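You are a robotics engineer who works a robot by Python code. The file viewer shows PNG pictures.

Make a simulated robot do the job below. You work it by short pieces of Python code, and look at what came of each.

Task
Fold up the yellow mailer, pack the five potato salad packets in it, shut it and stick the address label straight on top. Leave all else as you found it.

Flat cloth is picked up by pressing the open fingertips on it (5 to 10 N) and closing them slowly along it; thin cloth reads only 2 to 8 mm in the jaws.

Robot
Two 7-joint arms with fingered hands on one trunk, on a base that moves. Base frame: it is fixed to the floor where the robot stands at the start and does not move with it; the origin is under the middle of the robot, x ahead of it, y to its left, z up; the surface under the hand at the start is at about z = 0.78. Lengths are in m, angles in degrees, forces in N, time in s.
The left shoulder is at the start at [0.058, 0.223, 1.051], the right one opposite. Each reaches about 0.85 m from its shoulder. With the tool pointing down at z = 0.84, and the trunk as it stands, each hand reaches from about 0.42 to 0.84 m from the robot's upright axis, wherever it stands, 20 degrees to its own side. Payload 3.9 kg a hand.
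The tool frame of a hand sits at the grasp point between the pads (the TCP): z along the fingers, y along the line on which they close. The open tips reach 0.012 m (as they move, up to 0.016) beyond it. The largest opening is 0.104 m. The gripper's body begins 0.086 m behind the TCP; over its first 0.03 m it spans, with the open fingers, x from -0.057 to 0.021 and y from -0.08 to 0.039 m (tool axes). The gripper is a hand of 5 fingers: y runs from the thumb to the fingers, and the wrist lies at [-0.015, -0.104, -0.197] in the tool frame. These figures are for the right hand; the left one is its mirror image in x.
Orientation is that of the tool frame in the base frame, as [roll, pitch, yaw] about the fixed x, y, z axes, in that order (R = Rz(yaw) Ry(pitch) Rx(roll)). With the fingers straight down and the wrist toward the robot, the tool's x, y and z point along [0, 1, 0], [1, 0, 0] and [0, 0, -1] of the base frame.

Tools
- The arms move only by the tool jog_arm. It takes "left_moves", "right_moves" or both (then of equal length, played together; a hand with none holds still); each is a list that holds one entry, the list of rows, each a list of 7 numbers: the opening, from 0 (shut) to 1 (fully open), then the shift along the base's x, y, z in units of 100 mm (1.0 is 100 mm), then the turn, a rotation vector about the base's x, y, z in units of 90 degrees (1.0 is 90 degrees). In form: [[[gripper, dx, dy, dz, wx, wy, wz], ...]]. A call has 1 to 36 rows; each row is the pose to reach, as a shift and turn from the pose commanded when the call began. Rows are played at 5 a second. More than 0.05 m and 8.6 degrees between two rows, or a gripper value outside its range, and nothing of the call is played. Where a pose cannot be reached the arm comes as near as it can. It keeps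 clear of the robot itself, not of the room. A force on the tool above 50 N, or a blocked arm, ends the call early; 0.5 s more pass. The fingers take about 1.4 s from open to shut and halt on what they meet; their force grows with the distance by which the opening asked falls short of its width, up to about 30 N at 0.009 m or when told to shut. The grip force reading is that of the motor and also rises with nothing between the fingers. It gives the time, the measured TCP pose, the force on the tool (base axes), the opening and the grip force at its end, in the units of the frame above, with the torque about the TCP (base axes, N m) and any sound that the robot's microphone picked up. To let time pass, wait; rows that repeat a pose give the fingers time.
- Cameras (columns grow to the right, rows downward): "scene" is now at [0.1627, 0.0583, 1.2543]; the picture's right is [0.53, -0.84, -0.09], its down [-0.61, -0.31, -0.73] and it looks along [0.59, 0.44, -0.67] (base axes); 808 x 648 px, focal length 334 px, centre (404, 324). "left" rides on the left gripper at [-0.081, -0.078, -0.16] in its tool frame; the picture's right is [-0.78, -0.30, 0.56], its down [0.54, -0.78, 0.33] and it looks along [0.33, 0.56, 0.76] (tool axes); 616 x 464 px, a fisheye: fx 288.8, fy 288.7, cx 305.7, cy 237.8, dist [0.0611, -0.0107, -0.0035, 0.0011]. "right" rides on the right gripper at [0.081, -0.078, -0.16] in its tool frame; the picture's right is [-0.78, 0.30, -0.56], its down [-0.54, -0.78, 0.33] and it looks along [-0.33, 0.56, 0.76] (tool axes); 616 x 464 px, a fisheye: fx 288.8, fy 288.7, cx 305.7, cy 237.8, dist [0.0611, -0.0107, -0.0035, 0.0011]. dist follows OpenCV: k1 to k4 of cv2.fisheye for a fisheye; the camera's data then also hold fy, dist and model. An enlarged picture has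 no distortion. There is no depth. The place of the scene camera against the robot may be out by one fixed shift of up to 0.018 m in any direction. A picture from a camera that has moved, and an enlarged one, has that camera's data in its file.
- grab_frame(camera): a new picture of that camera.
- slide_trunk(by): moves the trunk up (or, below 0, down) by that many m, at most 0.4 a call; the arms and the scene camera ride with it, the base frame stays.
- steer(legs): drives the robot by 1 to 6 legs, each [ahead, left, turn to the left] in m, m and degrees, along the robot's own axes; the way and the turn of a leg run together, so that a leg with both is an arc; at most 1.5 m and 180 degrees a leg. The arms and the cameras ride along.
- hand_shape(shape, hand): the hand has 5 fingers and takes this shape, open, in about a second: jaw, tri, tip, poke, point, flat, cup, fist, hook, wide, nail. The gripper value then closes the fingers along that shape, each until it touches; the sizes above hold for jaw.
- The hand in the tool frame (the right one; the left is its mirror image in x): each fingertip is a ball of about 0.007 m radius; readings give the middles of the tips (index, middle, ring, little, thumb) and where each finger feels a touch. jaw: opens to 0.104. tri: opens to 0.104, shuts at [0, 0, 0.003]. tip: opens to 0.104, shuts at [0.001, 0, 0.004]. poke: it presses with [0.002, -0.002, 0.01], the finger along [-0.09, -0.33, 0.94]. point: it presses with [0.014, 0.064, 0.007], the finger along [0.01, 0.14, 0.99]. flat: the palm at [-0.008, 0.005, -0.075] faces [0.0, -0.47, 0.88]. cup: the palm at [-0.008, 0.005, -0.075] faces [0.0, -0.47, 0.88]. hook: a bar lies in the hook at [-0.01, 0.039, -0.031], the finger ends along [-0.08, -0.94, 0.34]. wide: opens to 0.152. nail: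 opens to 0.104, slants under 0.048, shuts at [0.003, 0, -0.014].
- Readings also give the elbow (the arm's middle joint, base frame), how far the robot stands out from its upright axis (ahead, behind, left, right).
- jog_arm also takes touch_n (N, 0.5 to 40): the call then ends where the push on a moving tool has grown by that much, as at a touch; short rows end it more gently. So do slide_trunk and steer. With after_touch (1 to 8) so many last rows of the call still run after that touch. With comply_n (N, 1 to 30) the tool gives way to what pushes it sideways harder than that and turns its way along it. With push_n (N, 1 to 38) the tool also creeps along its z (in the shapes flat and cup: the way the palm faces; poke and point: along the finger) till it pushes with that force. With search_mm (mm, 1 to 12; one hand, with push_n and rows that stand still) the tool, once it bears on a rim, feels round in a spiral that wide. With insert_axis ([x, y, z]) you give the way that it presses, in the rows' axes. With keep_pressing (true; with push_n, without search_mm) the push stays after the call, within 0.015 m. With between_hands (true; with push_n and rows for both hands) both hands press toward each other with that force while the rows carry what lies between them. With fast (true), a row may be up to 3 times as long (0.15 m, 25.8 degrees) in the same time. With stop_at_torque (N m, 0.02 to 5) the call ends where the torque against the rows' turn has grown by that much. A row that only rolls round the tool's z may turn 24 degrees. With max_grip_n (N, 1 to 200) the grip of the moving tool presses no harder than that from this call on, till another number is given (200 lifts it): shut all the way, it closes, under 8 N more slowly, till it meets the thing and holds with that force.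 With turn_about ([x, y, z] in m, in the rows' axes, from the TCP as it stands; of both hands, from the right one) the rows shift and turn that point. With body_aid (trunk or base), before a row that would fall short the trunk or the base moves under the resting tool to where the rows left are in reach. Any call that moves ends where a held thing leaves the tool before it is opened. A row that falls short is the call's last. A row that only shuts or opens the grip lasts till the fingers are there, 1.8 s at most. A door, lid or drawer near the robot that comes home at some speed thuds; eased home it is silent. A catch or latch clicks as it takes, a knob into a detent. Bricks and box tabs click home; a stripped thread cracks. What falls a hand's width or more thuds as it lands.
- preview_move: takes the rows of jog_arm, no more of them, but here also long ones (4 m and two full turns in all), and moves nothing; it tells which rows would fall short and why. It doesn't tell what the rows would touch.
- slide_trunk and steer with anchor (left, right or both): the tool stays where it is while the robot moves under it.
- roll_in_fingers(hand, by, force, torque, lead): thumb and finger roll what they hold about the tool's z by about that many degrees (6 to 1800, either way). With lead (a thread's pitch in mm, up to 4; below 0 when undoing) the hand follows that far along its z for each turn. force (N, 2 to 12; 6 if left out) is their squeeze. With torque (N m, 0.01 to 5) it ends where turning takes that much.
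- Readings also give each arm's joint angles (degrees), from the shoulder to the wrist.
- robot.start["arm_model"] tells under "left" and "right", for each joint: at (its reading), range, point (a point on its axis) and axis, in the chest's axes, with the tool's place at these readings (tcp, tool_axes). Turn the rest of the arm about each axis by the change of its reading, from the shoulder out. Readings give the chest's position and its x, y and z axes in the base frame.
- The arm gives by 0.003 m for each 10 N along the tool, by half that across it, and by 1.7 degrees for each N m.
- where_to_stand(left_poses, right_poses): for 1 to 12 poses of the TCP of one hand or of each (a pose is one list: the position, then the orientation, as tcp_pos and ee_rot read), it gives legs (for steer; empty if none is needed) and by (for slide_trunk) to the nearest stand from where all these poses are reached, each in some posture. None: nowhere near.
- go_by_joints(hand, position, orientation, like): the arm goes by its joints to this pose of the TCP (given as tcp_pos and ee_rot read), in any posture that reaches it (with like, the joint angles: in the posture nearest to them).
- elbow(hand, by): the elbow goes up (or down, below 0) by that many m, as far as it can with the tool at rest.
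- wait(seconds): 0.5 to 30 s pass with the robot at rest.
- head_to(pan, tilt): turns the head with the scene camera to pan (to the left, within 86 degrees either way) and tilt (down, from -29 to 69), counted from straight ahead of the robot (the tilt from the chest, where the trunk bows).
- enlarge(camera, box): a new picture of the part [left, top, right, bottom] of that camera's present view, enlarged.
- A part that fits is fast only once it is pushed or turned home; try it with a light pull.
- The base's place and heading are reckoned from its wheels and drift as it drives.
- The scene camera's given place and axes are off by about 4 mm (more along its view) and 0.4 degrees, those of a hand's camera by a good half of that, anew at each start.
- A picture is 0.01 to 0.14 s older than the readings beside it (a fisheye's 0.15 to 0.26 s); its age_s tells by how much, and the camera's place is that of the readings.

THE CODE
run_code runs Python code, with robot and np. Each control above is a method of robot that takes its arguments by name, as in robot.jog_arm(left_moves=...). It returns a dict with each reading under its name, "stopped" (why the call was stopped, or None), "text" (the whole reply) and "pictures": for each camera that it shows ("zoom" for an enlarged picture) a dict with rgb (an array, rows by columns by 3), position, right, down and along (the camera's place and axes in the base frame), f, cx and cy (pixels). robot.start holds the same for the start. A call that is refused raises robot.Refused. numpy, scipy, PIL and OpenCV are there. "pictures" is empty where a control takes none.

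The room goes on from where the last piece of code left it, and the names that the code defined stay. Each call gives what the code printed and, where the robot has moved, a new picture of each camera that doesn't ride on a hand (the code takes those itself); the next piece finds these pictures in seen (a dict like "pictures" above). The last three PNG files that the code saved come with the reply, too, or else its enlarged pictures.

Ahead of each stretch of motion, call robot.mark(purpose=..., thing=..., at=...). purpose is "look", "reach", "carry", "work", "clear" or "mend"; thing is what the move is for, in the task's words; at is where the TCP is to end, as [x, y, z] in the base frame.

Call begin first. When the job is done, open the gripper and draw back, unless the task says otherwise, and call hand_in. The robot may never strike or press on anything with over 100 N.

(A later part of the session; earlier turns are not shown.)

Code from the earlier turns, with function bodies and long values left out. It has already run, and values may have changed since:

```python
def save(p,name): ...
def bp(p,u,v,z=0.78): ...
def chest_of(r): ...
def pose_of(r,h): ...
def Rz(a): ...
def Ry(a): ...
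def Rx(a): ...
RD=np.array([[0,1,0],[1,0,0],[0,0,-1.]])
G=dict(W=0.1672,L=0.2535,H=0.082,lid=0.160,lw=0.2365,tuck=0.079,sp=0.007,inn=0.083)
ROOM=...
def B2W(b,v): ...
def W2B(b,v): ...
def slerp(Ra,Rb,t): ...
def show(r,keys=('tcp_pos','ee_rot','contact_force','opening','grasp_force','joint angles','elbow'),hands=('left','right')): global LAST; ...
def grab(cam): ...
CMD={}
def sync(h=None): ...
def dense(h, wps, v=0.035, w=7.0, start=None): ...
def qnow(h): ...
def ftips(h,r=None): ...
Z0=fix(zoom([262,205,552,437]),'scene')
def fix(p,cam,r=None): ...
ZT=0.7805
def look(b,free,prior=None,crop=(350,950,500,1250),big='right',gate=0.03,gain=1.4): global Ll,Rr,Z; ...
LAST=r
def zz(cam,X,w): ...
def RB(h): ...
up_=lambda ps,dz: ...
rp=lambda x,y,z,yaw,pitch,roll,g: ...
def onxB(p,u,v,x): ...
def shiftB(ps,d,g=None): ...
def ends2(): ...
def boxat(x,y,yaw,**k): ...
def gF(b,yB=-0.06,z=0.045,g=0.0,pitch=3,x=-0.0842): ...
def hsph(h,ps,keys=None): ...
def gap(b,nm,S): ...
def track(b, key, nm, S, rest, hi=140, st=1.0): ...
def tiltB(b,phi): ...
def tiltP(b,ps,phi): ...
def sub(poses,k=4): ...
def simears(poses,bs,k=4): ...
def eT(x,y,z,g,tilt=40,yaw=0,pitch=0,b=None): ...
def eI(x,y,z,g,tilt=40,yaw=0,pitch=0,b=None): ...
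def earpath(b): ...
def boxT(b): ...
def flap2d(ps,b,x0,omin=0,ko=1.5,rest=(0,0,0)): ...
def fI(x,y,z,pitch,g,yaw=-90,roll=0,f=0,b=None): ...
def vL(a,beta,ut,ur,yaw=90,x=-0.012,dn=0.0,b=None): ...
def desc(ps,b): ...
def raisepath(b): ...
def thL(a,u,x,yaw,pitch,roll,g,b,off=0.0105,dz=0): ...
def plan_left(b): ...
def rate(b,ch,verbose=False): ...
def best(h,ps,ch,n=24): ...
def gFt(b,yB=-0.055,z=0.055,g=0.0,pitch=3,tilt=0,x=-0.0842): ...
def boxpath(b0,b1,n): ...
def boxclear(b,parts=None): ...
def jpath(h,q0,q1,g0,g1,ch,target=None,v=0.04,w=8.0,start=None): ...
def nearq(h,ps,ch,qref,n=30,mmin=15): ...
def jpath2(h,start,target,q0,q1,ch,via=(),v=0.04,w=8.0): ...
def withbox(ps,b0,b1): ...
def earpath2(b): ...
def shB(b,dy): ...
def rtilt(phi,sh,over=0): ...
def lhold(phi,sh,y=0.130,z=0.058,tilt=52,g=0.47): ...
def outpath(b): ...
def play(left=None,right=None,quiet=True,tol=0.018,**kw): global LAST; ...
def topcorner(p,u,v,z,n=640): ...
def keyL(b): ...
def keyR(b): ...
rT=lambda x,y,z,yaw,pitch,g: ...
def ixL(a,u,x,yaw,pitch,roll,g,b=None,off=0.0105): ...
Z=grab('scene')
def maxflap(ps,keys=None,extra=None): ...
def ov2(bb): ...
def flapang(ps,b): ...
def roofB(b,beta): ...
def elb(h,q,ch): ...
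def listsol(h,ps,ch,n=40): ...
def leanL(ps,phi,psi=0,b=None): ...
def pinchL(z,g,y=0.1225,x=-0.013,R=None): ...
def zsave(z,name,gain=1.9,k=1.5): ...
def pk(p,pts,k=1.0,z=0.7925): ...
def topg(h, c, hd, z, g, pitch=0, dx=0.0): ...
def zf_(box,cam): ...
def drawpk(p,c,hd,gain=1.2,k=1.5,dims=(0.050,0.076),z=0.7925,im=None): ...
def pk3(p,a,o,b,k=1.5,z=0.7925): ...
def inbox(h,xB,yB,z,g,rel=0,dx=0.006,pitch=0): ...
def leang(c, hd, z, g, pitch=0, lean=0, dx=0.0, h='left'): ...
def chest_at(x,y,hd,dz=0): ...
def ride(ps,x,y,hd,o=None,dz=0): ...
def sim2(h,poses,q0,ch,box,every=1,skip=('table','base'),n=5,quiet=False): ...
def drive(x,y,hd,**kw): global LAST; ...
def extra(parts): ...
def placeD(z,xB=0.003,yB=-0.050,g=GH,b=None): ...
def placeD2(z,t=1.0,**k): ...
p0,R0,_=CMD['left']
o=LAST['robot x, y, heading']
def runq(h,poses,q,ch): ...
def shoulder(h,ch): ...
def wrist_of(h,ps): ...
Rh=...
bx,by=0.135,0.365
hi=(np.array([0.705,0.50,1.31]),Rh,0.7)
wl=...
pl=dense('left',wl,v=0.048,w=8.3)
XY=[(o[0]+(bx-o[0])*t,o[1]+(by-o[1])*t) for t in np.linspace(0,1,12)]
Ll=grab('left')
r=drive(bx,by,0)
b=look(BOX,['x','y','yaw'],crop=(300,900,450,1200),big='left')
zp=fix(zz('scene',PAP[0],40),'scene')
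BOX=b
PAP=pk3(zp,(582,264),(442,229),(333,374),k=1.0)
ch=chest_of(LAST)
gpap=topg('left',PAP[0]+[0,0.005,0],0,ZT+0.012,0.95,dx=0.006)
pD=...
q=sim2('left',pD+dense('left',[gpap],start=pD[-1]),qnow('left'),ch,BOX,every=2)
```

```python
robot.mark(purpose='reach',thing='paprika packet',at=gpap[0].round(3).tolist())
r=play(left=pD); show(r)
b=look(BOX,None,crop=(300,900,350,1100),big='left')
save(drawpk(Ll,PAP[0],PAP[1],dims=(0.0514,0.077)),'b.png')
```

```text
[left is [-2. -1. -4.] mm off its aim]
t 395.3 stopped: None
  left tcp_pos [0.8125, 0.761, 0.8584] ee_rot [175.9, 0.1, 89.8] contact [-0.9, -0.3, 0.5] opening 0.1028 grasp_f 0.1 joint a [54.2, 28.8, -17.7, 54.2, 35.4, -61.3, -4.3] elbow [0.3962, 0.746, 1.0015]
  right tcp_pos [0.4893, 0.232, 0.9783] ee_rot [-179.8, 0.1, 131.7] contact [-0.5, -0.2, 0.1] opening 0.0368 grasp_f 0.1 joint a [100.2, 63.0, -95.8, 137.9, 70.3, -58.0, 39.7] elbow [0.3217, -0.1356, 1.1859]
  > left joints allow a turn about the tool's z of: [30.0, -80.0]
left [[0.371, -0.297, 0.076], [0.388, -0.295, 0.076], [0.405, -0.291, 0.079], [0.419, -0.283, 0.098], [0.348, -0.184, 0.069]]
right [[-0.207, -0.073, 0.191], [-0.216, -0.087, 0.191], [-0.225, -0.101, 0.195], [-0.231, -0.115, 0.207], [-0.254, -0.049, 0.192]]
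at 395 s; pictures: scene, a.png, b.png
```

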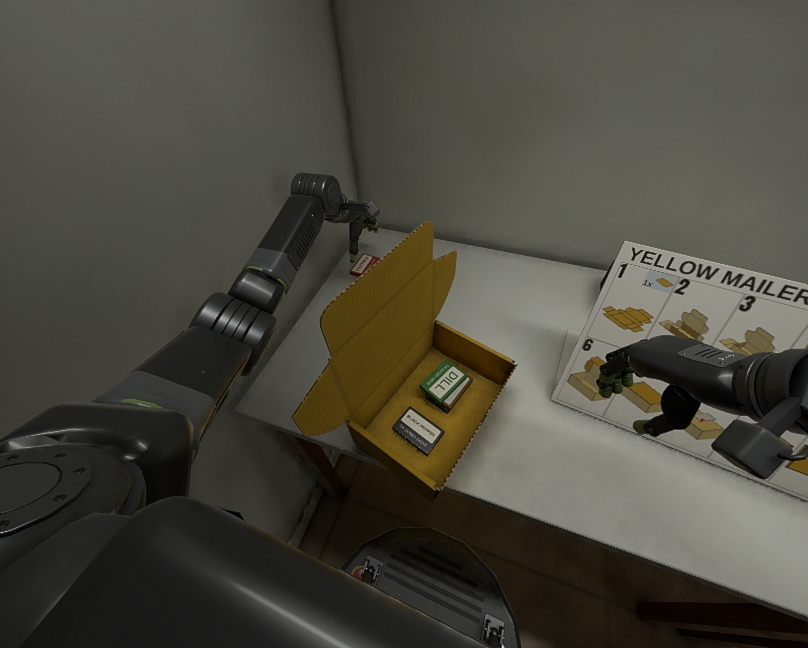

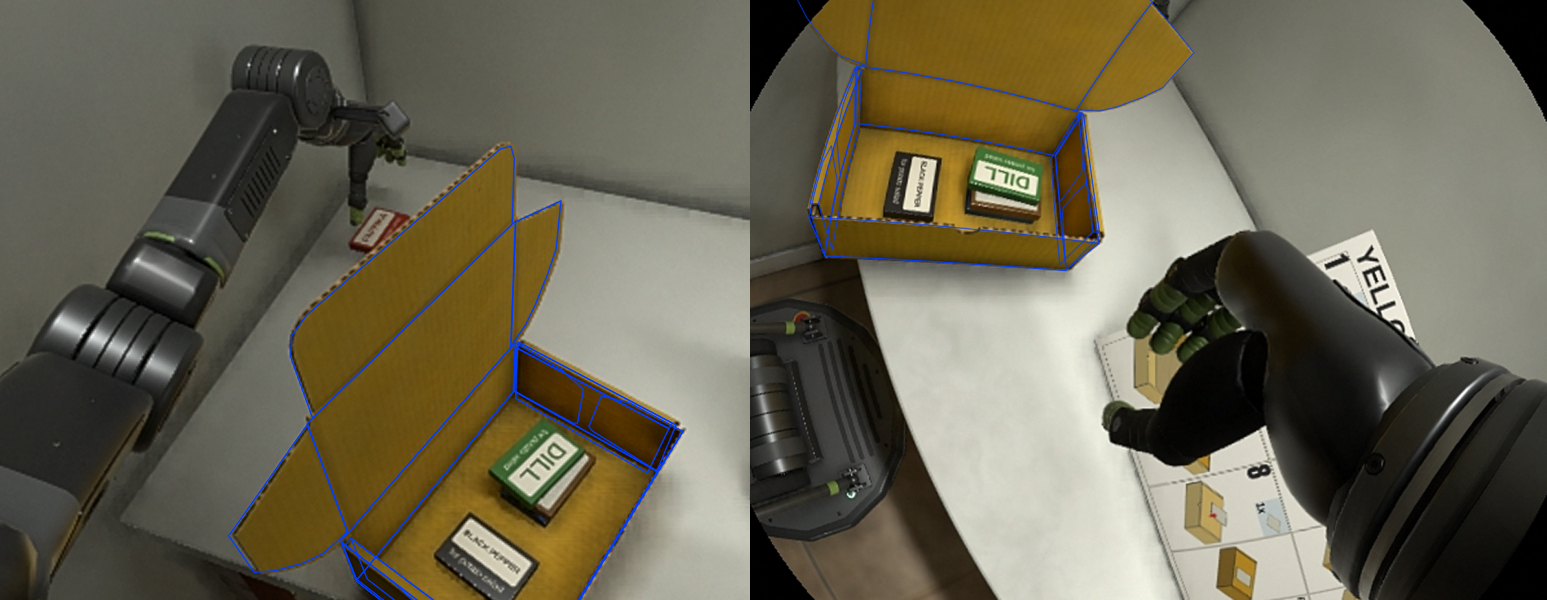

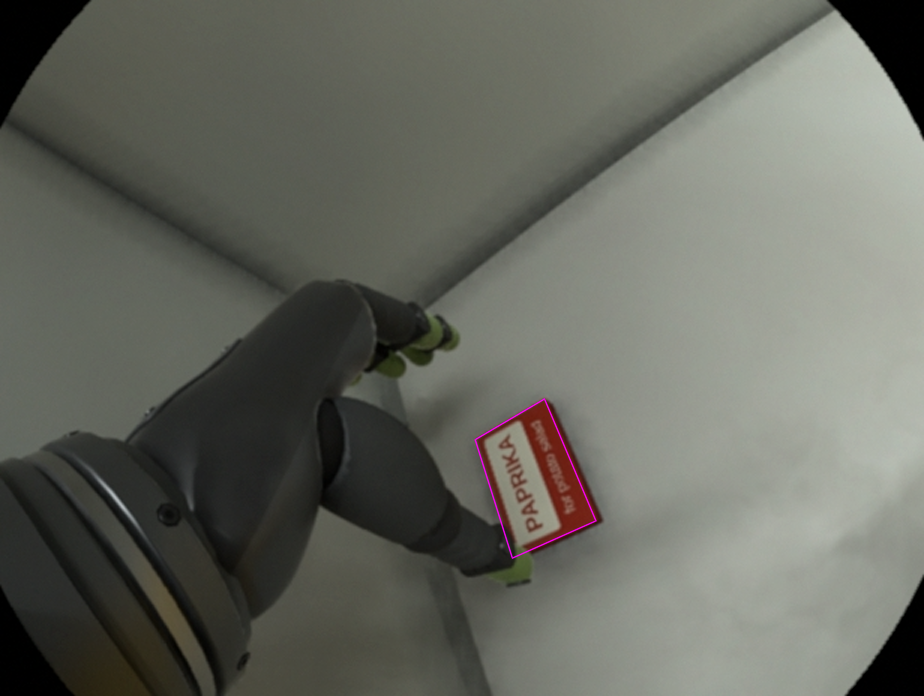

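```python
sync('left'); gpap=topg('left',PAP[0],-0.7,ZT+0.0118,0.93,dx=0.006)
r=play(left=dense('left',[(gpap[0]+[0,0,0.022],gpap[1],0.97),gpap+(2,)],v=0.03)); print(r['left_contact_force'],np.round(ftips('left'),4))
r=play(left=[(gpap[0],gpap[1],0.60)]); show(r)
Ll=grab('left'); save(drawpk(Ll,PAP[0],PAP[1],dims=(0.0514,0.077)),'b.png')
GH=0.60; ch=chest_of(LAST); o=LAST['robot x, y, heading']
hi2=(np.array([0.85,0.68,1.30]),Rz(18)@Ry(-25)@RD,GH)
pU=dense('left',[(gpap[0]+[0,0,0.03],gpap[1],GH,1),(np.array([0.835,0.755,0.95]),Rz(4)@Ry(-10)@RD,GH),(np.array([0.868,0.743,1.13]),Rz(10)@Ry(-21)@RD,GH),hi2],v=0.048,w=8)
q=sim2('left',pU,qnow('left'),ch,BOX,every=50)
for bx,by in ((-0.05,0.22),(-0.07,0.25)):
    print('---',bx,by)
    XY=[(o[0]+(bx-o[0])*t,o[1]+(by-o[1])*t) for t in np.linspace(0,1,12)]
    q1=sim2('left',[ride(hi2,x,y,0) for x,y in XY],q,[chest_at(x,y,0) for x,y in XY],BOX,quiet=True)
    s0=ride(hi2,bx,by,0); print(np.round(s0[0],3))
    for rel,yB,xB,z in ((0,0.048,0.002,0.7957+0.0122),(-90,0.040,0.0,0.7957+0.0122)):
        pe=inbox('left',xB,yB,z,GH,rel=rel)
        pP=dense('left',[(np.array([0.56,0.43,1.16]),slerp(s0[1],pe[1],0.35),GH),(B2W(BOX,(-0.02,yB-0.02,0.17)),slerp(s0[1],pe[1],0.9),GH),inbox('left',xB,yB,0.87,GH,rel=rel),pe],v=0.048,w=8,start=s0)
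        sim2('left',pP,q1,chest_at(bx,by,0),BOX,every=50)
```

```text
[0.1, 0.0, -0.2] [[0.8636 0.7519 0.7882]
 [0.8648 0.7692 0.7885]
 [0.8643 0.7848 0.792 ]
 [0.8592 0.7997 0.8086]
 [0.7523 0.7591 0.7898]]
t 397.9 stopped: None
  left tcp_pos [0.8083, 0.7586, 0.7927] ee_rot [-179.9, -0.1, 89.4] contact [-0.2, -0.1, -0.1] opening 0.074 grasp_f 11.7 joint a [54.3, 25.7, -18.8, 43.5, 35.6, -56.0, -8.6] elbow [0.4039, 0.7303, 0.994]
  right tcp_pos [0.4895, 0.232, 0.9782] ee_rot [-179.8, 0.1, 131.7] contact [-0.3, 1.3, 0.0] opening 0.0368 grasp_f 0.0 joint a [100.2, 63.0, -95.8, 137.9, 70.3, -58.0, 39.7] elbow [0.3217, -0.1356, 1.1859]
  > left_mean force: [0.03, -0.14, -0.11]
  > left_touch: [[-0.0059, 0.0389, 0.0044], [0.0114, 0.0393, 0.0045], [0.0267, 0.0395, 0.0015], -, [0.0, -0.0389, 0.0034]]
  > right_mean force: [-0.02, -0.44, 0.29]
  > left joints allow a turn about the tool's z of: [20.0, -70.0]
0 [0.808 0.757 0.822] e0 [ 55  27 -19  47  35 -60  -7] m45 el [0.4  0.73 1.  ] upper/wL:42 wrist/wall:43 fore/wall:47 upper/wall:51 palm/wall:61
11 [0.85 0.68 1.3 ] e0 [ 98  16 -25  51  11 -83  20] m32 el [0.47 0.67 1.21] upper/tuck:65 fore/tuck:94 idx/farwall:102 mid/farwall:106 ring/farwall:111
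   worst fore/wall:40@3 upper/wL:42@0 upper/tuck:51@9 upper/lid:65@0 idx/farwall:79@7 fore/B:142@0
--- -0.05 0.22
   worst upper/tuck:61@3 idx/farwall:102@0 fore/wall:115@0 upper/lid:127@1 upper/wL:128@1 fore/wR:227@0
[0.666 0.528 1.3  ]
0 [0.645 0.508 1.272] e0 [ 92  16 -26  62   9 -91  27] m24 el [0.29 0.52 1.18] fore/tuck:97 upper/tuck:97 fore/wL:141 upper/wL:141 fore/lid:142
13 [0.447 0.485 0.808] e0 [  28  -14    5   93  -51 -100   58] m9 el [0.13 0.37 0.89] lit/sL:23 lit/iL:23 ring/B:29 lit/oL:30 lit/BL:30
   worst lit/sL:23@13 lit/iL:23@13 ring/B:29@13 ring/lid:29@12 lit/oL:30@13 lit/BL:30@13
0 [0.645 0.508 1.272] e0 [ 92  18 -25  63  13 -89  21] m26 el [0.29 0.53 1.18] fore/tuck:94 upper/tuck:94 fore/wL:137 upper/wL:137 fore/lid:138
13 [0.446 0.477 0.808] e0 [ 21  32 -14 105  34 -76   6] m39 el [0.08 0.61 0.9 ] thumb/iL:21 thumb/sL:22 fore/wL:23 wrist/wL:25 thumb/FL:27
   worst thumb/iL:21@13 thumb/sL:22@13 fore/wL:23@13 thumb/FL:27@13 thumb/oL:28@13 wrist/lid:30@13
--- -0.07 0.25
   worst upper/tuck:65@2 idx/farwall:102@0 fore/wall:115@0 upper/lid:127@0 upper/wL:128@0 fore/wR:227@0
[0.646 0.558 1.3  ]
0 [0.629 0.532 1.272] e0 [ 93  16 -27  61   8 -90  27] m25 el [0.27 0.55 1.18] fore/tuck:105 upper/tuck:105 fore/wL:144 upper/wL:144 fore/lid:148
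13 [0.447 0.485 0.808] e0 [  31  -15    2   87  -51 -101   63] m8 el [0.12 0.39 0.9 ] lit/sL:23 lit/iL:23 ring/B:29 lit/oL:30 lit/BL:30
   worst lit/sL:23@13 lit/iL:23@13 ring/B:29@13 ring/lid:29@12 lit/oL:30@13 lit/BL:30@13
0 [0.629 0.532 1.272] e0 [ 92  17 -25  61  13 -88  21] m27 el [0.27 0.56 1.18] fore/tuck:104 upper/tuck:104 fore/wL:140 upper/wL:140 fore/lid:146
13 [0.446 0.477 0.808] e0 [ 26  29 -19 102  31 -76   9] m39 el [0.08 0.62 0.91] fore/wL:20 thumb/iL:21 thumb/sL:22 wrist/wL:25 thumb/FL:27
   worst fore/wL:20@13 thumb/iL:21@13 thumb/sL:22@13 thumb/FL:27@13 thumb/oL:28@13 wrist/lid:30@13
at 398 s; pictures: scene, b.png
```

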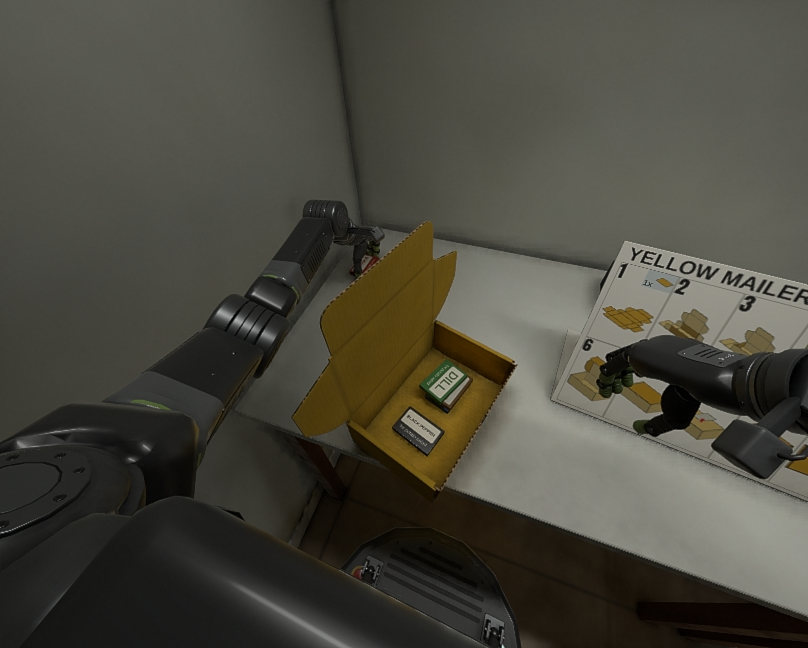

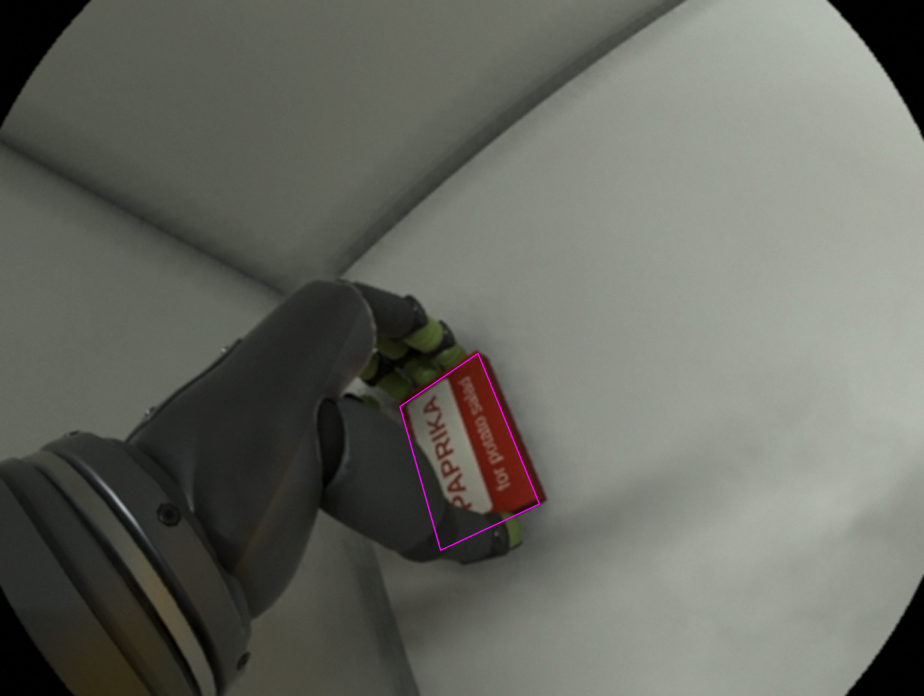

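```python
bx,by=-0.13,0.385
XY=[(o[0]+(bx-o[0])*t,o[1]+(by-o[1])*t) for t in np.linspace(0,1,12)]
q1=sim2('left',[ride(hi2,x,y,0) for x,y in XY],q,[chest_at(x,y,0) for x,y in XY],BOX,quiet=True)
robot.mark(purpose='carry',thing='paprika packet',at=[0.49,0.49,0.808])
r=play(left=pU); print(r['stopped'],r['left_opening'],r['left_elbow'],r['left_grasp_force'])
if not r['stopped']:
    r=drive(bx,by,0); show(r)
    b=look(BOX,['x','y','yaw','lid'],crop=(250,850,600,1350),big='right')
```

```text
worst upper/tuck:66@0 fore/wall:84@11 idx/farwall:102@0 upper/lid:127@0 upper/wL:128@0 fore/wR:227@0
None 0.0722 [0.4693, 0.6748, 1.2162] 12.0
base [-0.1243, 0.3836, -0.4] stopped None []
t 403.9 stopped: None
  left tcp_pos [0.5934, 0.6895, 1.2999] ee_rot [155.1, 0.2, 107.8] contact [-0.1, 0.4, 0.1] opening 0.0722 grasp_f 11.6 joint a [98.7, 16.0, -25.5, 50.5, 11.5, -82.7, 19.7] elbow [0.2136, 0.6868, 1.2149]
  right tcp_pos [0.23, 0.2418, 0.9769] ee_rot [-179.9, 0.1, 131.4] contact [-0.6, -0.5, 0.3] opening 0.0368 grasp_f 0.1 joint a [100.5, 63.0, -95.7, 138.0, 70.7, -58.2, 39.7] elbow [0.0572, -0.1253, 1.184]
  > left_touch: [[-0.0063, 0.039, 0.0036], [0.0109, 0.0381, 0.0044], [0.0273, 0.0378, 0.0012], -, [0.0003, -0.0389, 0.0031]]
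sfit {'x': '0.4876±0.7', 'y': '0.4699±0.9', 'yaw': '74.9±0.3', 'lid': '0.2±0.4'} n [216, 20, 206] med 1.7 in2mm 54%
left [[0.257, -0.082, 0.531], [0.272, -0.074, 0.532], [0.285, -0.063, 0.535], [0.289, -0.047, 0.543], [0.22, -0.012, 0.496]]
right [[-0.263, 0.18, 0.19], [-0.272, 0.166, 0.19], [-0.281, 0.152, 0.193], [-0.287, 0.138, 0.206], [-0.31, 0.204, 0.191]]
at 404 s; pictures: scene, a.png, b.png
```

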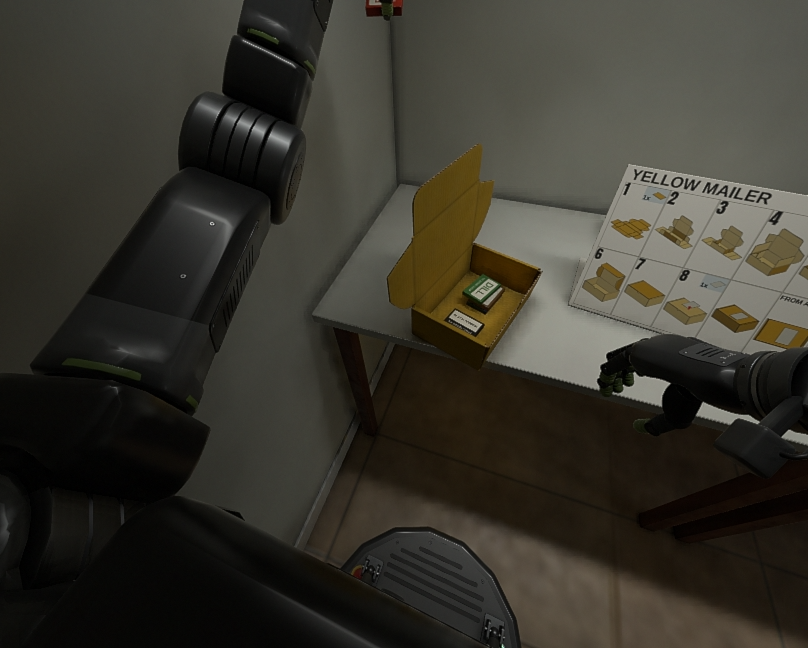

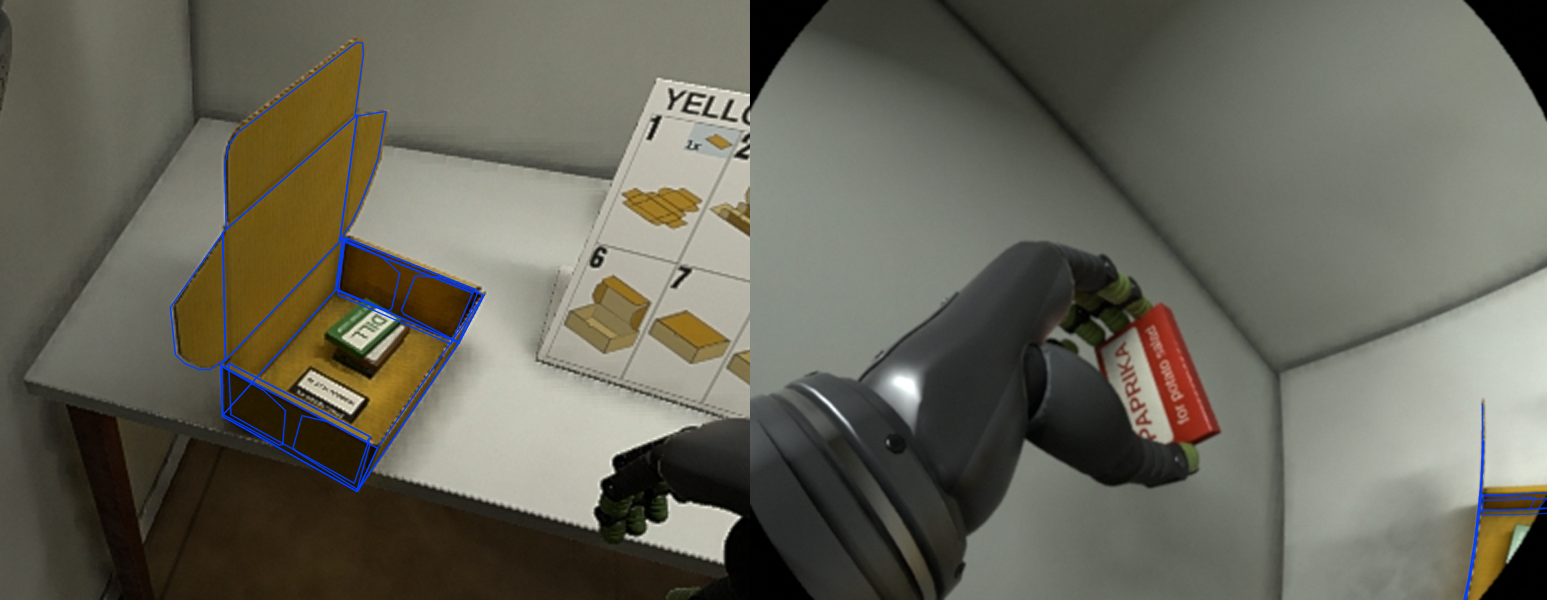

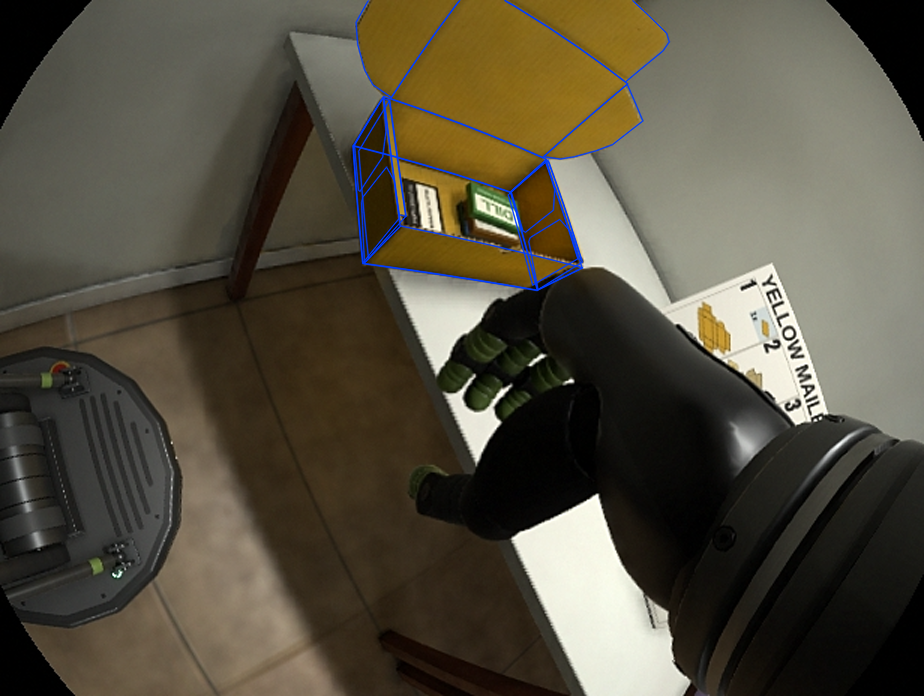

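```python
BOX=b; ch=chest_of(LAST)
def fw(b,z,g,yB=0.012,x=-0.088,tilt=8): return gFt(b,yB,z,g,3,tilt,x)
pr=dense('right',[(np.array([0.36,0.33,0.94]),slerp(CMD['right'][1],fw(BOX,0.1,0.4)[1],0.6),0.4),fw(BOX,0.112,0.42),fw(BOX,0.05,0.36)],v=0.04,w=8)
q=sim2('right',pr,qnow('right'),ch,BOX,every=3)
B2=dict(BOX,x=0.497,y=0.45,yaw=0)
bs=[dict(BOX,**{k:BOX[k]+(B2[k]-BOX[k])*t for k in ('x','y','yaw')}) for t in np.linspace(0,1,15)[1:]]
pt=[fw(b_,0.05,0.0) for b_ in bs]
for i in (3,8,13): q=sim2('right',[pt[i]],q,ch,bs[i],skip=('table','base','F')); print('   ',boxclear(bs[i]))
qR=q
def wingpt(b,sd,th,phi,u,v):
    t=np.radians(th); f=np.radians(phi); d=np.array([-np.sin(t),0,np.cos(t)]); n=np.array([-np.cos(t),0,-np.sin(t)])
    return np.array([G['W']/2,0,G['H']])+v*d+np.array([0,sd*(G['lw']/2+u*np.cos(f)),0])+u*np.sin(f)*n
def wpose(b,sd,th,phi,psi,L,g,u=0.048,v=0.112,pit=0,dB=(0,0,0)):
    h='left' if sd>0 else 'right'; R=Rz(b['yaw'])@Ry(pit)@Rz(sd*psi)@Rx(-sd*L)@RD
    return (B2W(b,wingpt(b,sd,th,phi,u,v)+np.array(dB)*[1,sd,1]),R,g)
WK=[(0,0,32,70),(0,25,42,72),(0,55,52,76),(0,97,68,80),(20,95,68,82),(40,91,68,85)]
for h,sd in (('left',1),('right',-1)):
    ps=[wpose(B2,sd,*k,0.0) for k in WK]; print(h); listsol(h,ps[0],ch,n=20)
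```

```text
0 [0.256 0.259 0.97 ] e0 [ 99  58 -96 131  73 -54  34] m13 el [ 0.08 -0.11  1.18] idx/F:175 idx/FL:176 mid/F:179 mid/FL:180 idx/oL:180
3 [0.334 0.312 0.947] e0 [ 94  43 -96 107  89 -47   7] m37 el [ 0.15 -0.05  1.17] idx/F:101 mid/F:104 idx/FL:104 idx/oL:108 ring/F:109
6 [0.422 0.369 0.91 ] e0 [ 86  24 -90  71 110 -53 -30] m47 el [0.2  0.04 1.13] mid/F:34 ring/F:36 idx/F:37 lit/F:49 thumb/F:60
9 [0.453 0.388 0.833] e0 [ 77  12 -87  47 115 -56 -51] m35 el [0.21 0.11 1.08] mid/F:17 idx/F:17 ring/F:18 lit/F:18 thumb/F:19
   worst mid/F:17@9 lit/sR:71@9 lit/iR:71@9 lit/FR:78@9 lit/oR:78@9 idx/iL:79@5
0 [0.428 0.401 0.833] e0 [  83   20 -102   73   97  -34   -4] m43 el [0.21 0.06 1.11] lit/iR:71 lit/sR:71 palm/iR:75 palm/sR:75 lit/FR:77
   worst lit/iR:71@0 lit/sR:71@0 lit/FR:77@0 lit/oR:78@0 idx/iL:93@0 idx/sL:93@0
    box/card:62 box/wall:197
0 [0.41  0.428 0.833] e0 [  87   17 -109   86   51  -40   68] m38 el [0.21 0.08 1.13] lit/iR:71 lit/sR:71 palm/iR:75 palm/sR:75 lit/FR:77
   worst lit/iR:71@0 lit/sR:71@0 lit/FR:77@0 lit/oR:78@0 idx/iL:93@0 idx/sL:93@0
    box/card:53 box/wall:185
0 [0.409 0.462 0.833] e0 [  83    7 -103   84   39  -65   97] m30 el [0.22 0.14 1.1 ] lit/iR:71 lit/sR:71 palm/iR:75 palm/sR:75 lit/FR:77
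   worst lit/iR:71@0 lit/sR:71@0 lit/FR:77@0 lit/oR:78@0 idx/iL:93@0 idx/sL:93@0
    box/card:45 box/wall:218
left
    [ 40  13   4  76  45 -48  44] m36 elbow [0.11 0.68 0.92]
    [  40   14    3   76 -135   47 -135] m29 elbow [0.11 0.69 0.92]
    [ 50 -11  41  76  25 -64  16] m12 elbow [0.15 0.55 0.96]
    [  43   32  -23   76 -127   32 -116] m37 elbow [0.1  0.77 0.96]
    [ 46  36 -31  76  55 -28  71] m59 elbow [0.1  0.79 0.98]
    [  63   47  -67   76 -135   13  -75] m29 elbow [0.11 0.83 1.06]
    [ 81  49 -96  76  -5  -8 171] m1 elbow [0.13 0.84 1.12]
    [  84   49 -100   76  163    9    5] m1 elbow [0.13 0.84 1.12]
    [ 94 -19 119  76 163  68 144] m1 elbow [0.22 0.51 1.16]
    [  96   46 -123   76  -47  -14 -131] m24 elbow [0.14 0.83 1.17]
    [104 -12 137  76 -26 -64 -48] m10 elbow [0.22 0.55 1.21]
right
    [ 40  -5   2  79  23 -46  52] m18 elbow [0.11 0.18 0.92]
    [  40    2   -6   79 -156   44 -120] m8 elbow [0.11 0.15 0.92]
    [ 45  16 -27  79  25 -37  84] m39 elbow [0.12 0.07 0.94]
    [  46   18  -30   79 -155   36  -93] m9 elbow [0.12 0.07 0.94]
    [ 44 -22  27  79  16 -53  27] m1 elbow [0.12 0.27 0.95]
    [  83   35 -100   79   -2  -25  171] m1 elbow [ 0.17 -0.01  1.11]
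    [ 104   25 -138   79  -20  -29 -139] m9 elbow [0.2  0.03 1.21]
at 404 s; pictures: none, as the robot has not moved
```

```python
robot.mark(purpose='reach',thing='front wall of the yellow mailer',at=pr[-1][0].round(3).tolist())
r=play(right=pr); print(r['stopped'],r['right_contact_force'],r['right_touch'])
b=look(BOX,['x','y','yaw'],crop=(250,850,600,1350),big='right')
```

```text
Traceback (most recent call last):
  File "code287", line 2, in <module>
    r=play(right=pr); print(r['stopped'],r['right_contact_force'],r['right_touch'])
                                                                  ~^^^^^^^^^^^^^^^
KeyError: 'right_touch'
at 407 s; pictures: scene
```

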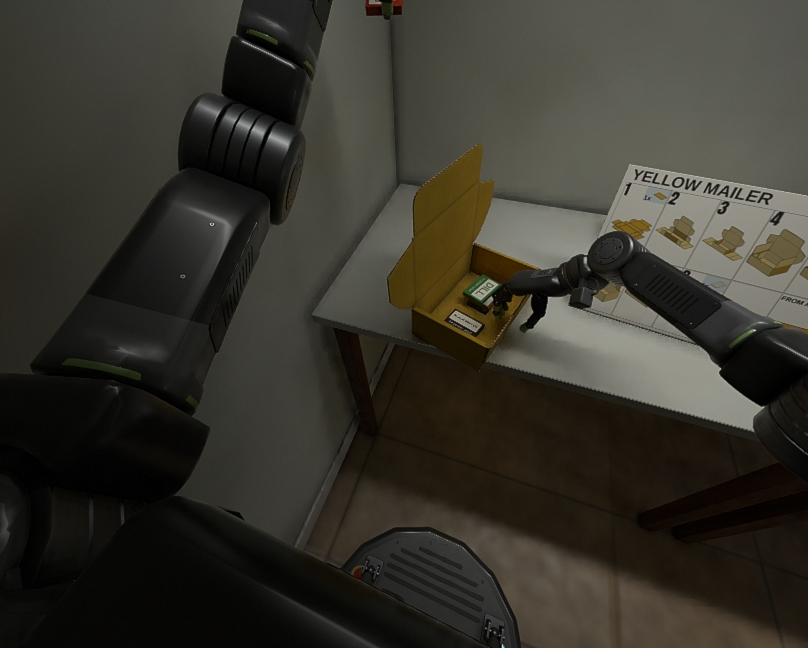

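```python
print(np.round([W2B(BOX,t) for t in ftips('right')],3).tolist(), LAST['right_joint angles'])
p_,R_,_=CMD['right']
r=play(right=[(p_,R_,0.0)],max_grip_n=30); show(r)
robot.mark(purpose='carry',thing='yellow mailer, turned to face the robot',at=pt[-1][0].round(3).tolist())
r=play(right=pt[:7]); show(r)
b=look(bs[6],['x','y','yaw'],crop=(250,850,600,1350),big='right',gate=0.06); print(bs[6])
```

```text
[[-0.064, 0.018, 0.045], [-0.063, 0.001, 0.043], [-0.063, -0.015, 0.045], [-0.062, -0.033, 0.055], [-0.117, 0.012, 0.043]] [76.7, 12.8, -85.6, 48.8, 113.2, -56.1, -49.6]
t 409.2 stopped: None
  left tcp_pos [0.5946, 0.6903, 1.3013] ee_rot [155.1, 0.3, 107.7] contact [-0.4, 0.1, 0.1] opening 0.0715 grasp_f 12.0 joint a [98.6, 16.2, -25.4, 51.1, 11.5, -83.1, 19.7] elbow [0.2141, 0.6818, 1.2145]
  right tcp_pos [0.4536, 0.386, 0.8302] ee_rot [177.1, -7.9, 164.9] contact [-0.4, 1.0, -0.3] opening 0.0004 grasp_f 30.0 joint a [76.6, 12.6, -85.4, 48.4, 113.3, -56.3, -50.1] elbow [0.2058, 0.1047, 1.0757]
  > left_mean force: [-0.03, -0.03, -0.35]
  > left_touch: [[-0.0057, 0.0382, 0.0045], [0.0109, 0.0383, 0.0044], [0.0285, 0.0379, 0.0012], -, [0.0006, -0.039, 0.0031]]
  > right_mean force: [0.06, 0.28, 0.08]
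  > right_touch: [[0.007, 0.0031, 0.0042], [-0.0091, 0.0019, 0.0032], [-0.0267, -0.0006, 0.0005], [-0.0422, -0.0016, -0.0126], [0.0005, -0.001, 0.0024]]
  > right joints allow a turn about the tool's z of: [150.0, -20.0]
t 411.0 stopped: None
  left tcp_pos [0.5946, 0.6904, 1.3011] ee_rot [155.1, 0.3, 107.7] contact [1.2, 1.1, -0.2] opening 0.0715 grasp_f 12.1 joint a [98.5, 16.2, -25.4, 51.1, 11.5, -83.0, 19.7] elbow [0.2124, 0.6861, 1.2131]
  right tcp_pos [0.4159, 0.4146, 0.8346] ee_rot [176.9, -7.9, 127.4] contact [-1.0, 1.0, -1.2] opening 0.0003 grasp_f 29.9 joint a [85.4, 20.5, -105.1, 83.9, 63.7, -34.3, 43.6] elbow [0.2051, 0.0601, 1.1207]
  > left_touch: [[-0.0063, 0.0379, 0.0043], [0.0111, 0.0375, 0.0044], [0.0283, 0.0381, 0.0015], -, [0.0011, -0.0394, 0.0037]]
  > right_touch: [[0.007, 0.0031, 0.0043], [-0.0095, 0.0006, 0.0028], [-0.0268, -0.0001, 0.0002], [-0.0404, 0.0002, -0.0119], [0.0018, -0.0002, 0.0019]]
  > right joints allow a turn about the tool's z of: [130.0, -10.0]
sfit {'x': '0.4979±0.7', 'y': '0.456±0.6', 'yaw': '33.3±0.3'} n [208, 28, 289] med 1.4 in2mm 60%
left [[0.247, 0.126, 0.532], [0.252, 0.143, 0.533], [0.255, 0.159, 0.536], [0.251, 0.176, 0.544], [0.173, 0.154, 0.497]]
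right [[-0.086, 0.018, 0.049], [-0.084, 0.001, 0.047], [-0.084, -0.016, 0.048], [-0.084, -0.033, 0.058], [-0.096, 0.011, 0.05]]
{'x': np.float64(0.49229999999999996), 'y': np.float64(0.45994999999999997), 'yaw': np.float64(37.45), 'F': 85, 'z': 0.783, 'B': 89, 'lid': 0.2, 'wL': 0, 'sR': 90, 'iR': 90, 'FR': 90, 'BR': 90, 'oR': 90, 'FL': 90, 'BL': 90, 'oL': 90, 'sL': 90, 'iL': 90}
at 411 s; pictures: scene, a.png, b.png
```

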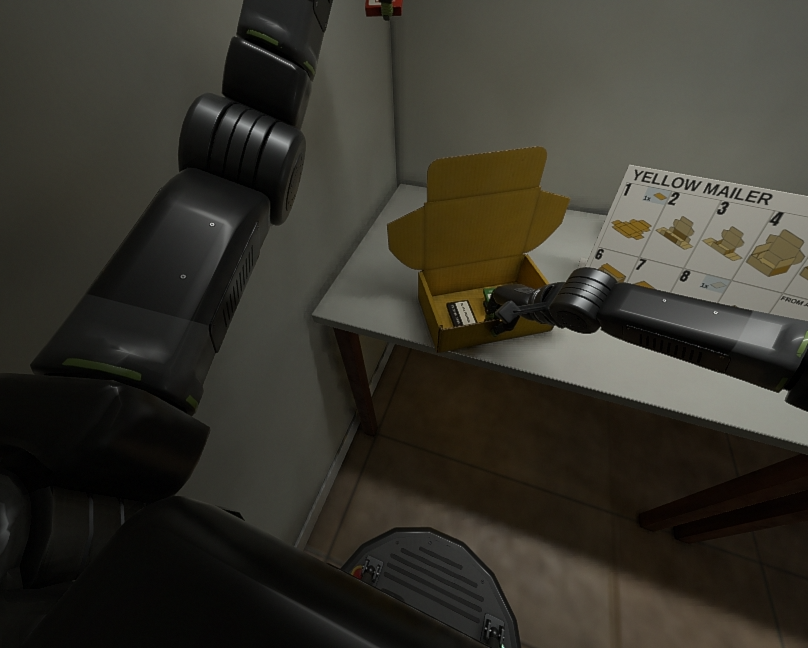

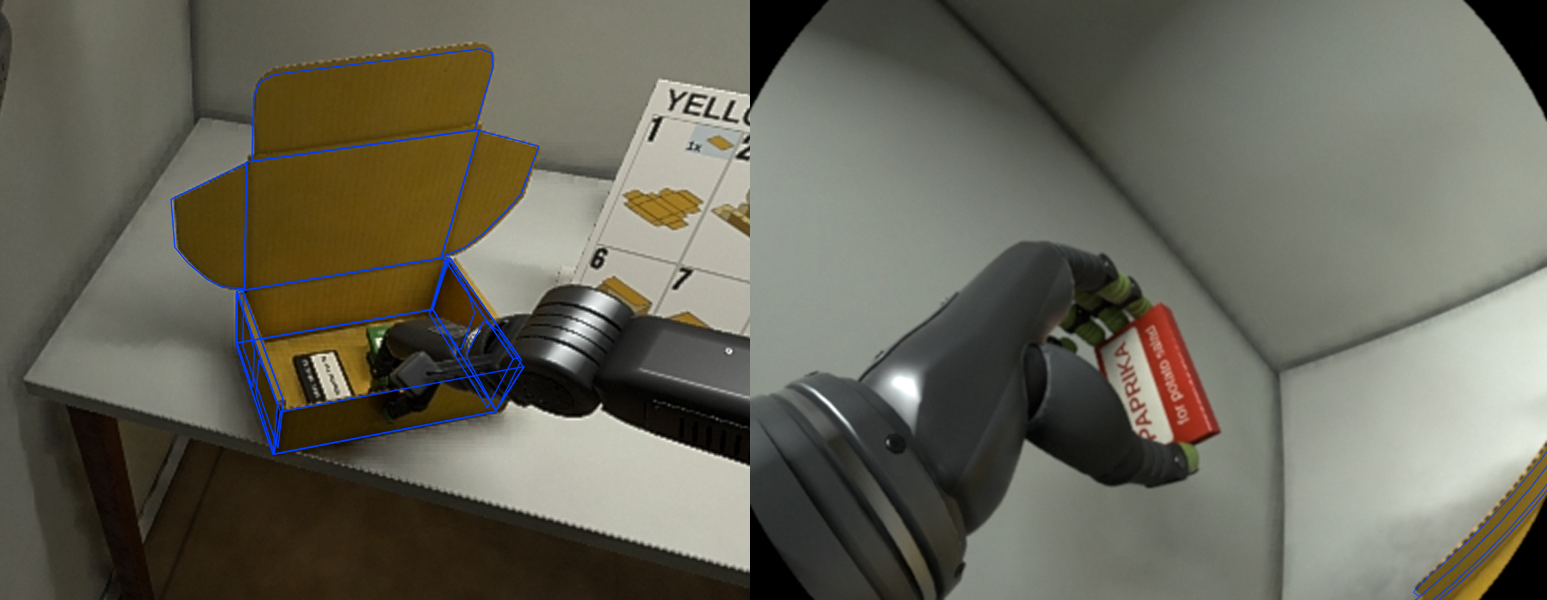

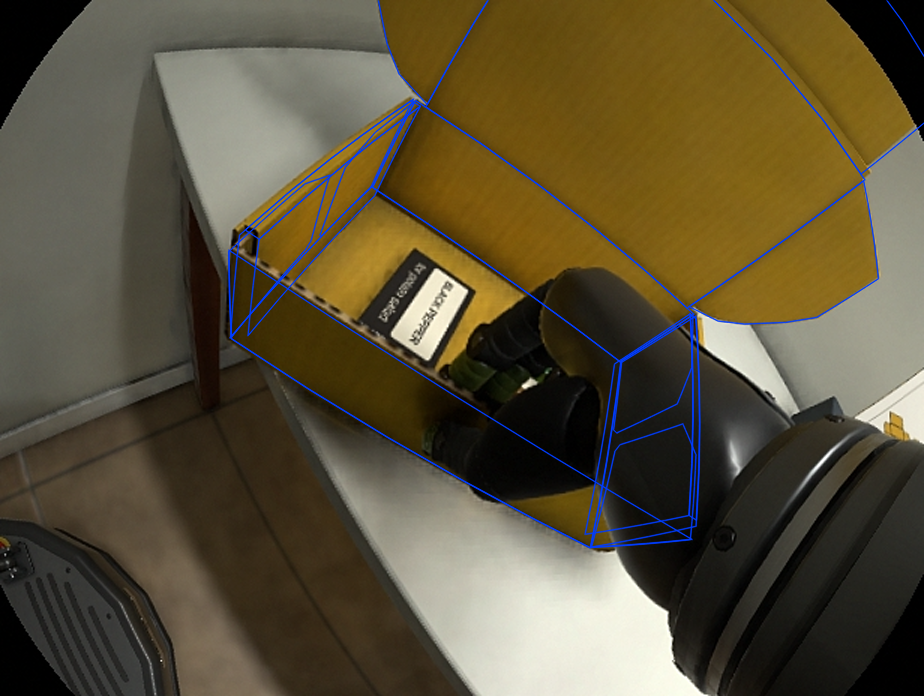

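```python
BOX=b; B2=dict(BOX,x=0.497,y=0.45,yaw=1.0)
bs=[dict(BOX,**{k:BOX[k]+(B2[k]-BOX[k])*t for k in ('x','y','yaw')}) for t in np.linspace(0,1,7)[1:]]
ps0=(pose_of(LAST,'right')[0],CMD['right'][1],0.0); CMD['right']=ps0
pt=[withbox(ps0,BOX,b_) for b_ in bs]; pt=[(p-[0,0,0.003*min(1,(i+1)/3)],R,g) for i,(p,R,g) in enumerate(pt)]
robot.mark(purpose='carry',thing='yellow mailer, turned to face the robot',at=pt[-1][0].round(3).tolist())
r=play(right=pt); show(r)
b=look(bs[-1],['x','y','yaw','lid'],crop=(250,850,600,1350),big='right',gate=0.05)
```

```text
t 412.6 stopped: None
  left tcp_pos [0.5936, 0.6924, 1.3004] ee_rot [155.1, 0.3, 107.7] contact [0.4, 0.1, 0.3] opening 0.0723 grasp_f 11.8 joint a [98.7, 16.1, -25.5, 50.9, 11.5, -83.0, 19.7] elbow [0.2159, 0.6861, 1.2146]
  right tcp_pos [0.4049, 0.4606, 0.8304] ee_rot [177.3, -7.5, 94.9] contact [0.1, 0.3, 0.8] opening 0.0007 grasp_f 30.1 joint a [80.6, 9.3, -100.3, 86.0, 37.7, -63.9, 90.8] elbow [0.2143, 0.1243, 1.0932]
  > left_touch: [[-0.0056, 0.0382, 0.0046], [0.011, 0.0393, 0.004], [0.028, 0.0397, 0.0008], -, [-0.0002, -0.0385, 0.003]]
  > right_touch: [[0.0053, 0.0029, 0.0038], [-0.0098, 0.0024, 0.0032], [-0.0267, -0.0002, 0.0007], [-0.0431, -0.0017, -0.0118], [0.0001, -0.0012, 0.0013]]
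  > right joints allow a turn about the tool's z of: [90.0, -50.0]
sfit {'x': '0.4935±0.9', 'y': '0.4454±0.9', 'yaw': '0.4±0.3', 'lid': '-0.7±0.4'} n [200, 66, 293] med 2.1 in2mm 49%
left [[0.143, 0.253, 0.532], [0.138, 0.269, 0.532], [0.132, 0.285, 0.535], [0.119, 0.297, 0.543], [0.065, 0.235, 0.496]]
right [[-0.081, 0.021, 0.043], [-0.082, 0.007, 0.043], [-0.081, -0.01, 0.044], [-0.083, -0.028, 0.055], [-0.093, 0.017, 0.046]]
at 413 s; pictures: scene, a.png, b.png
```

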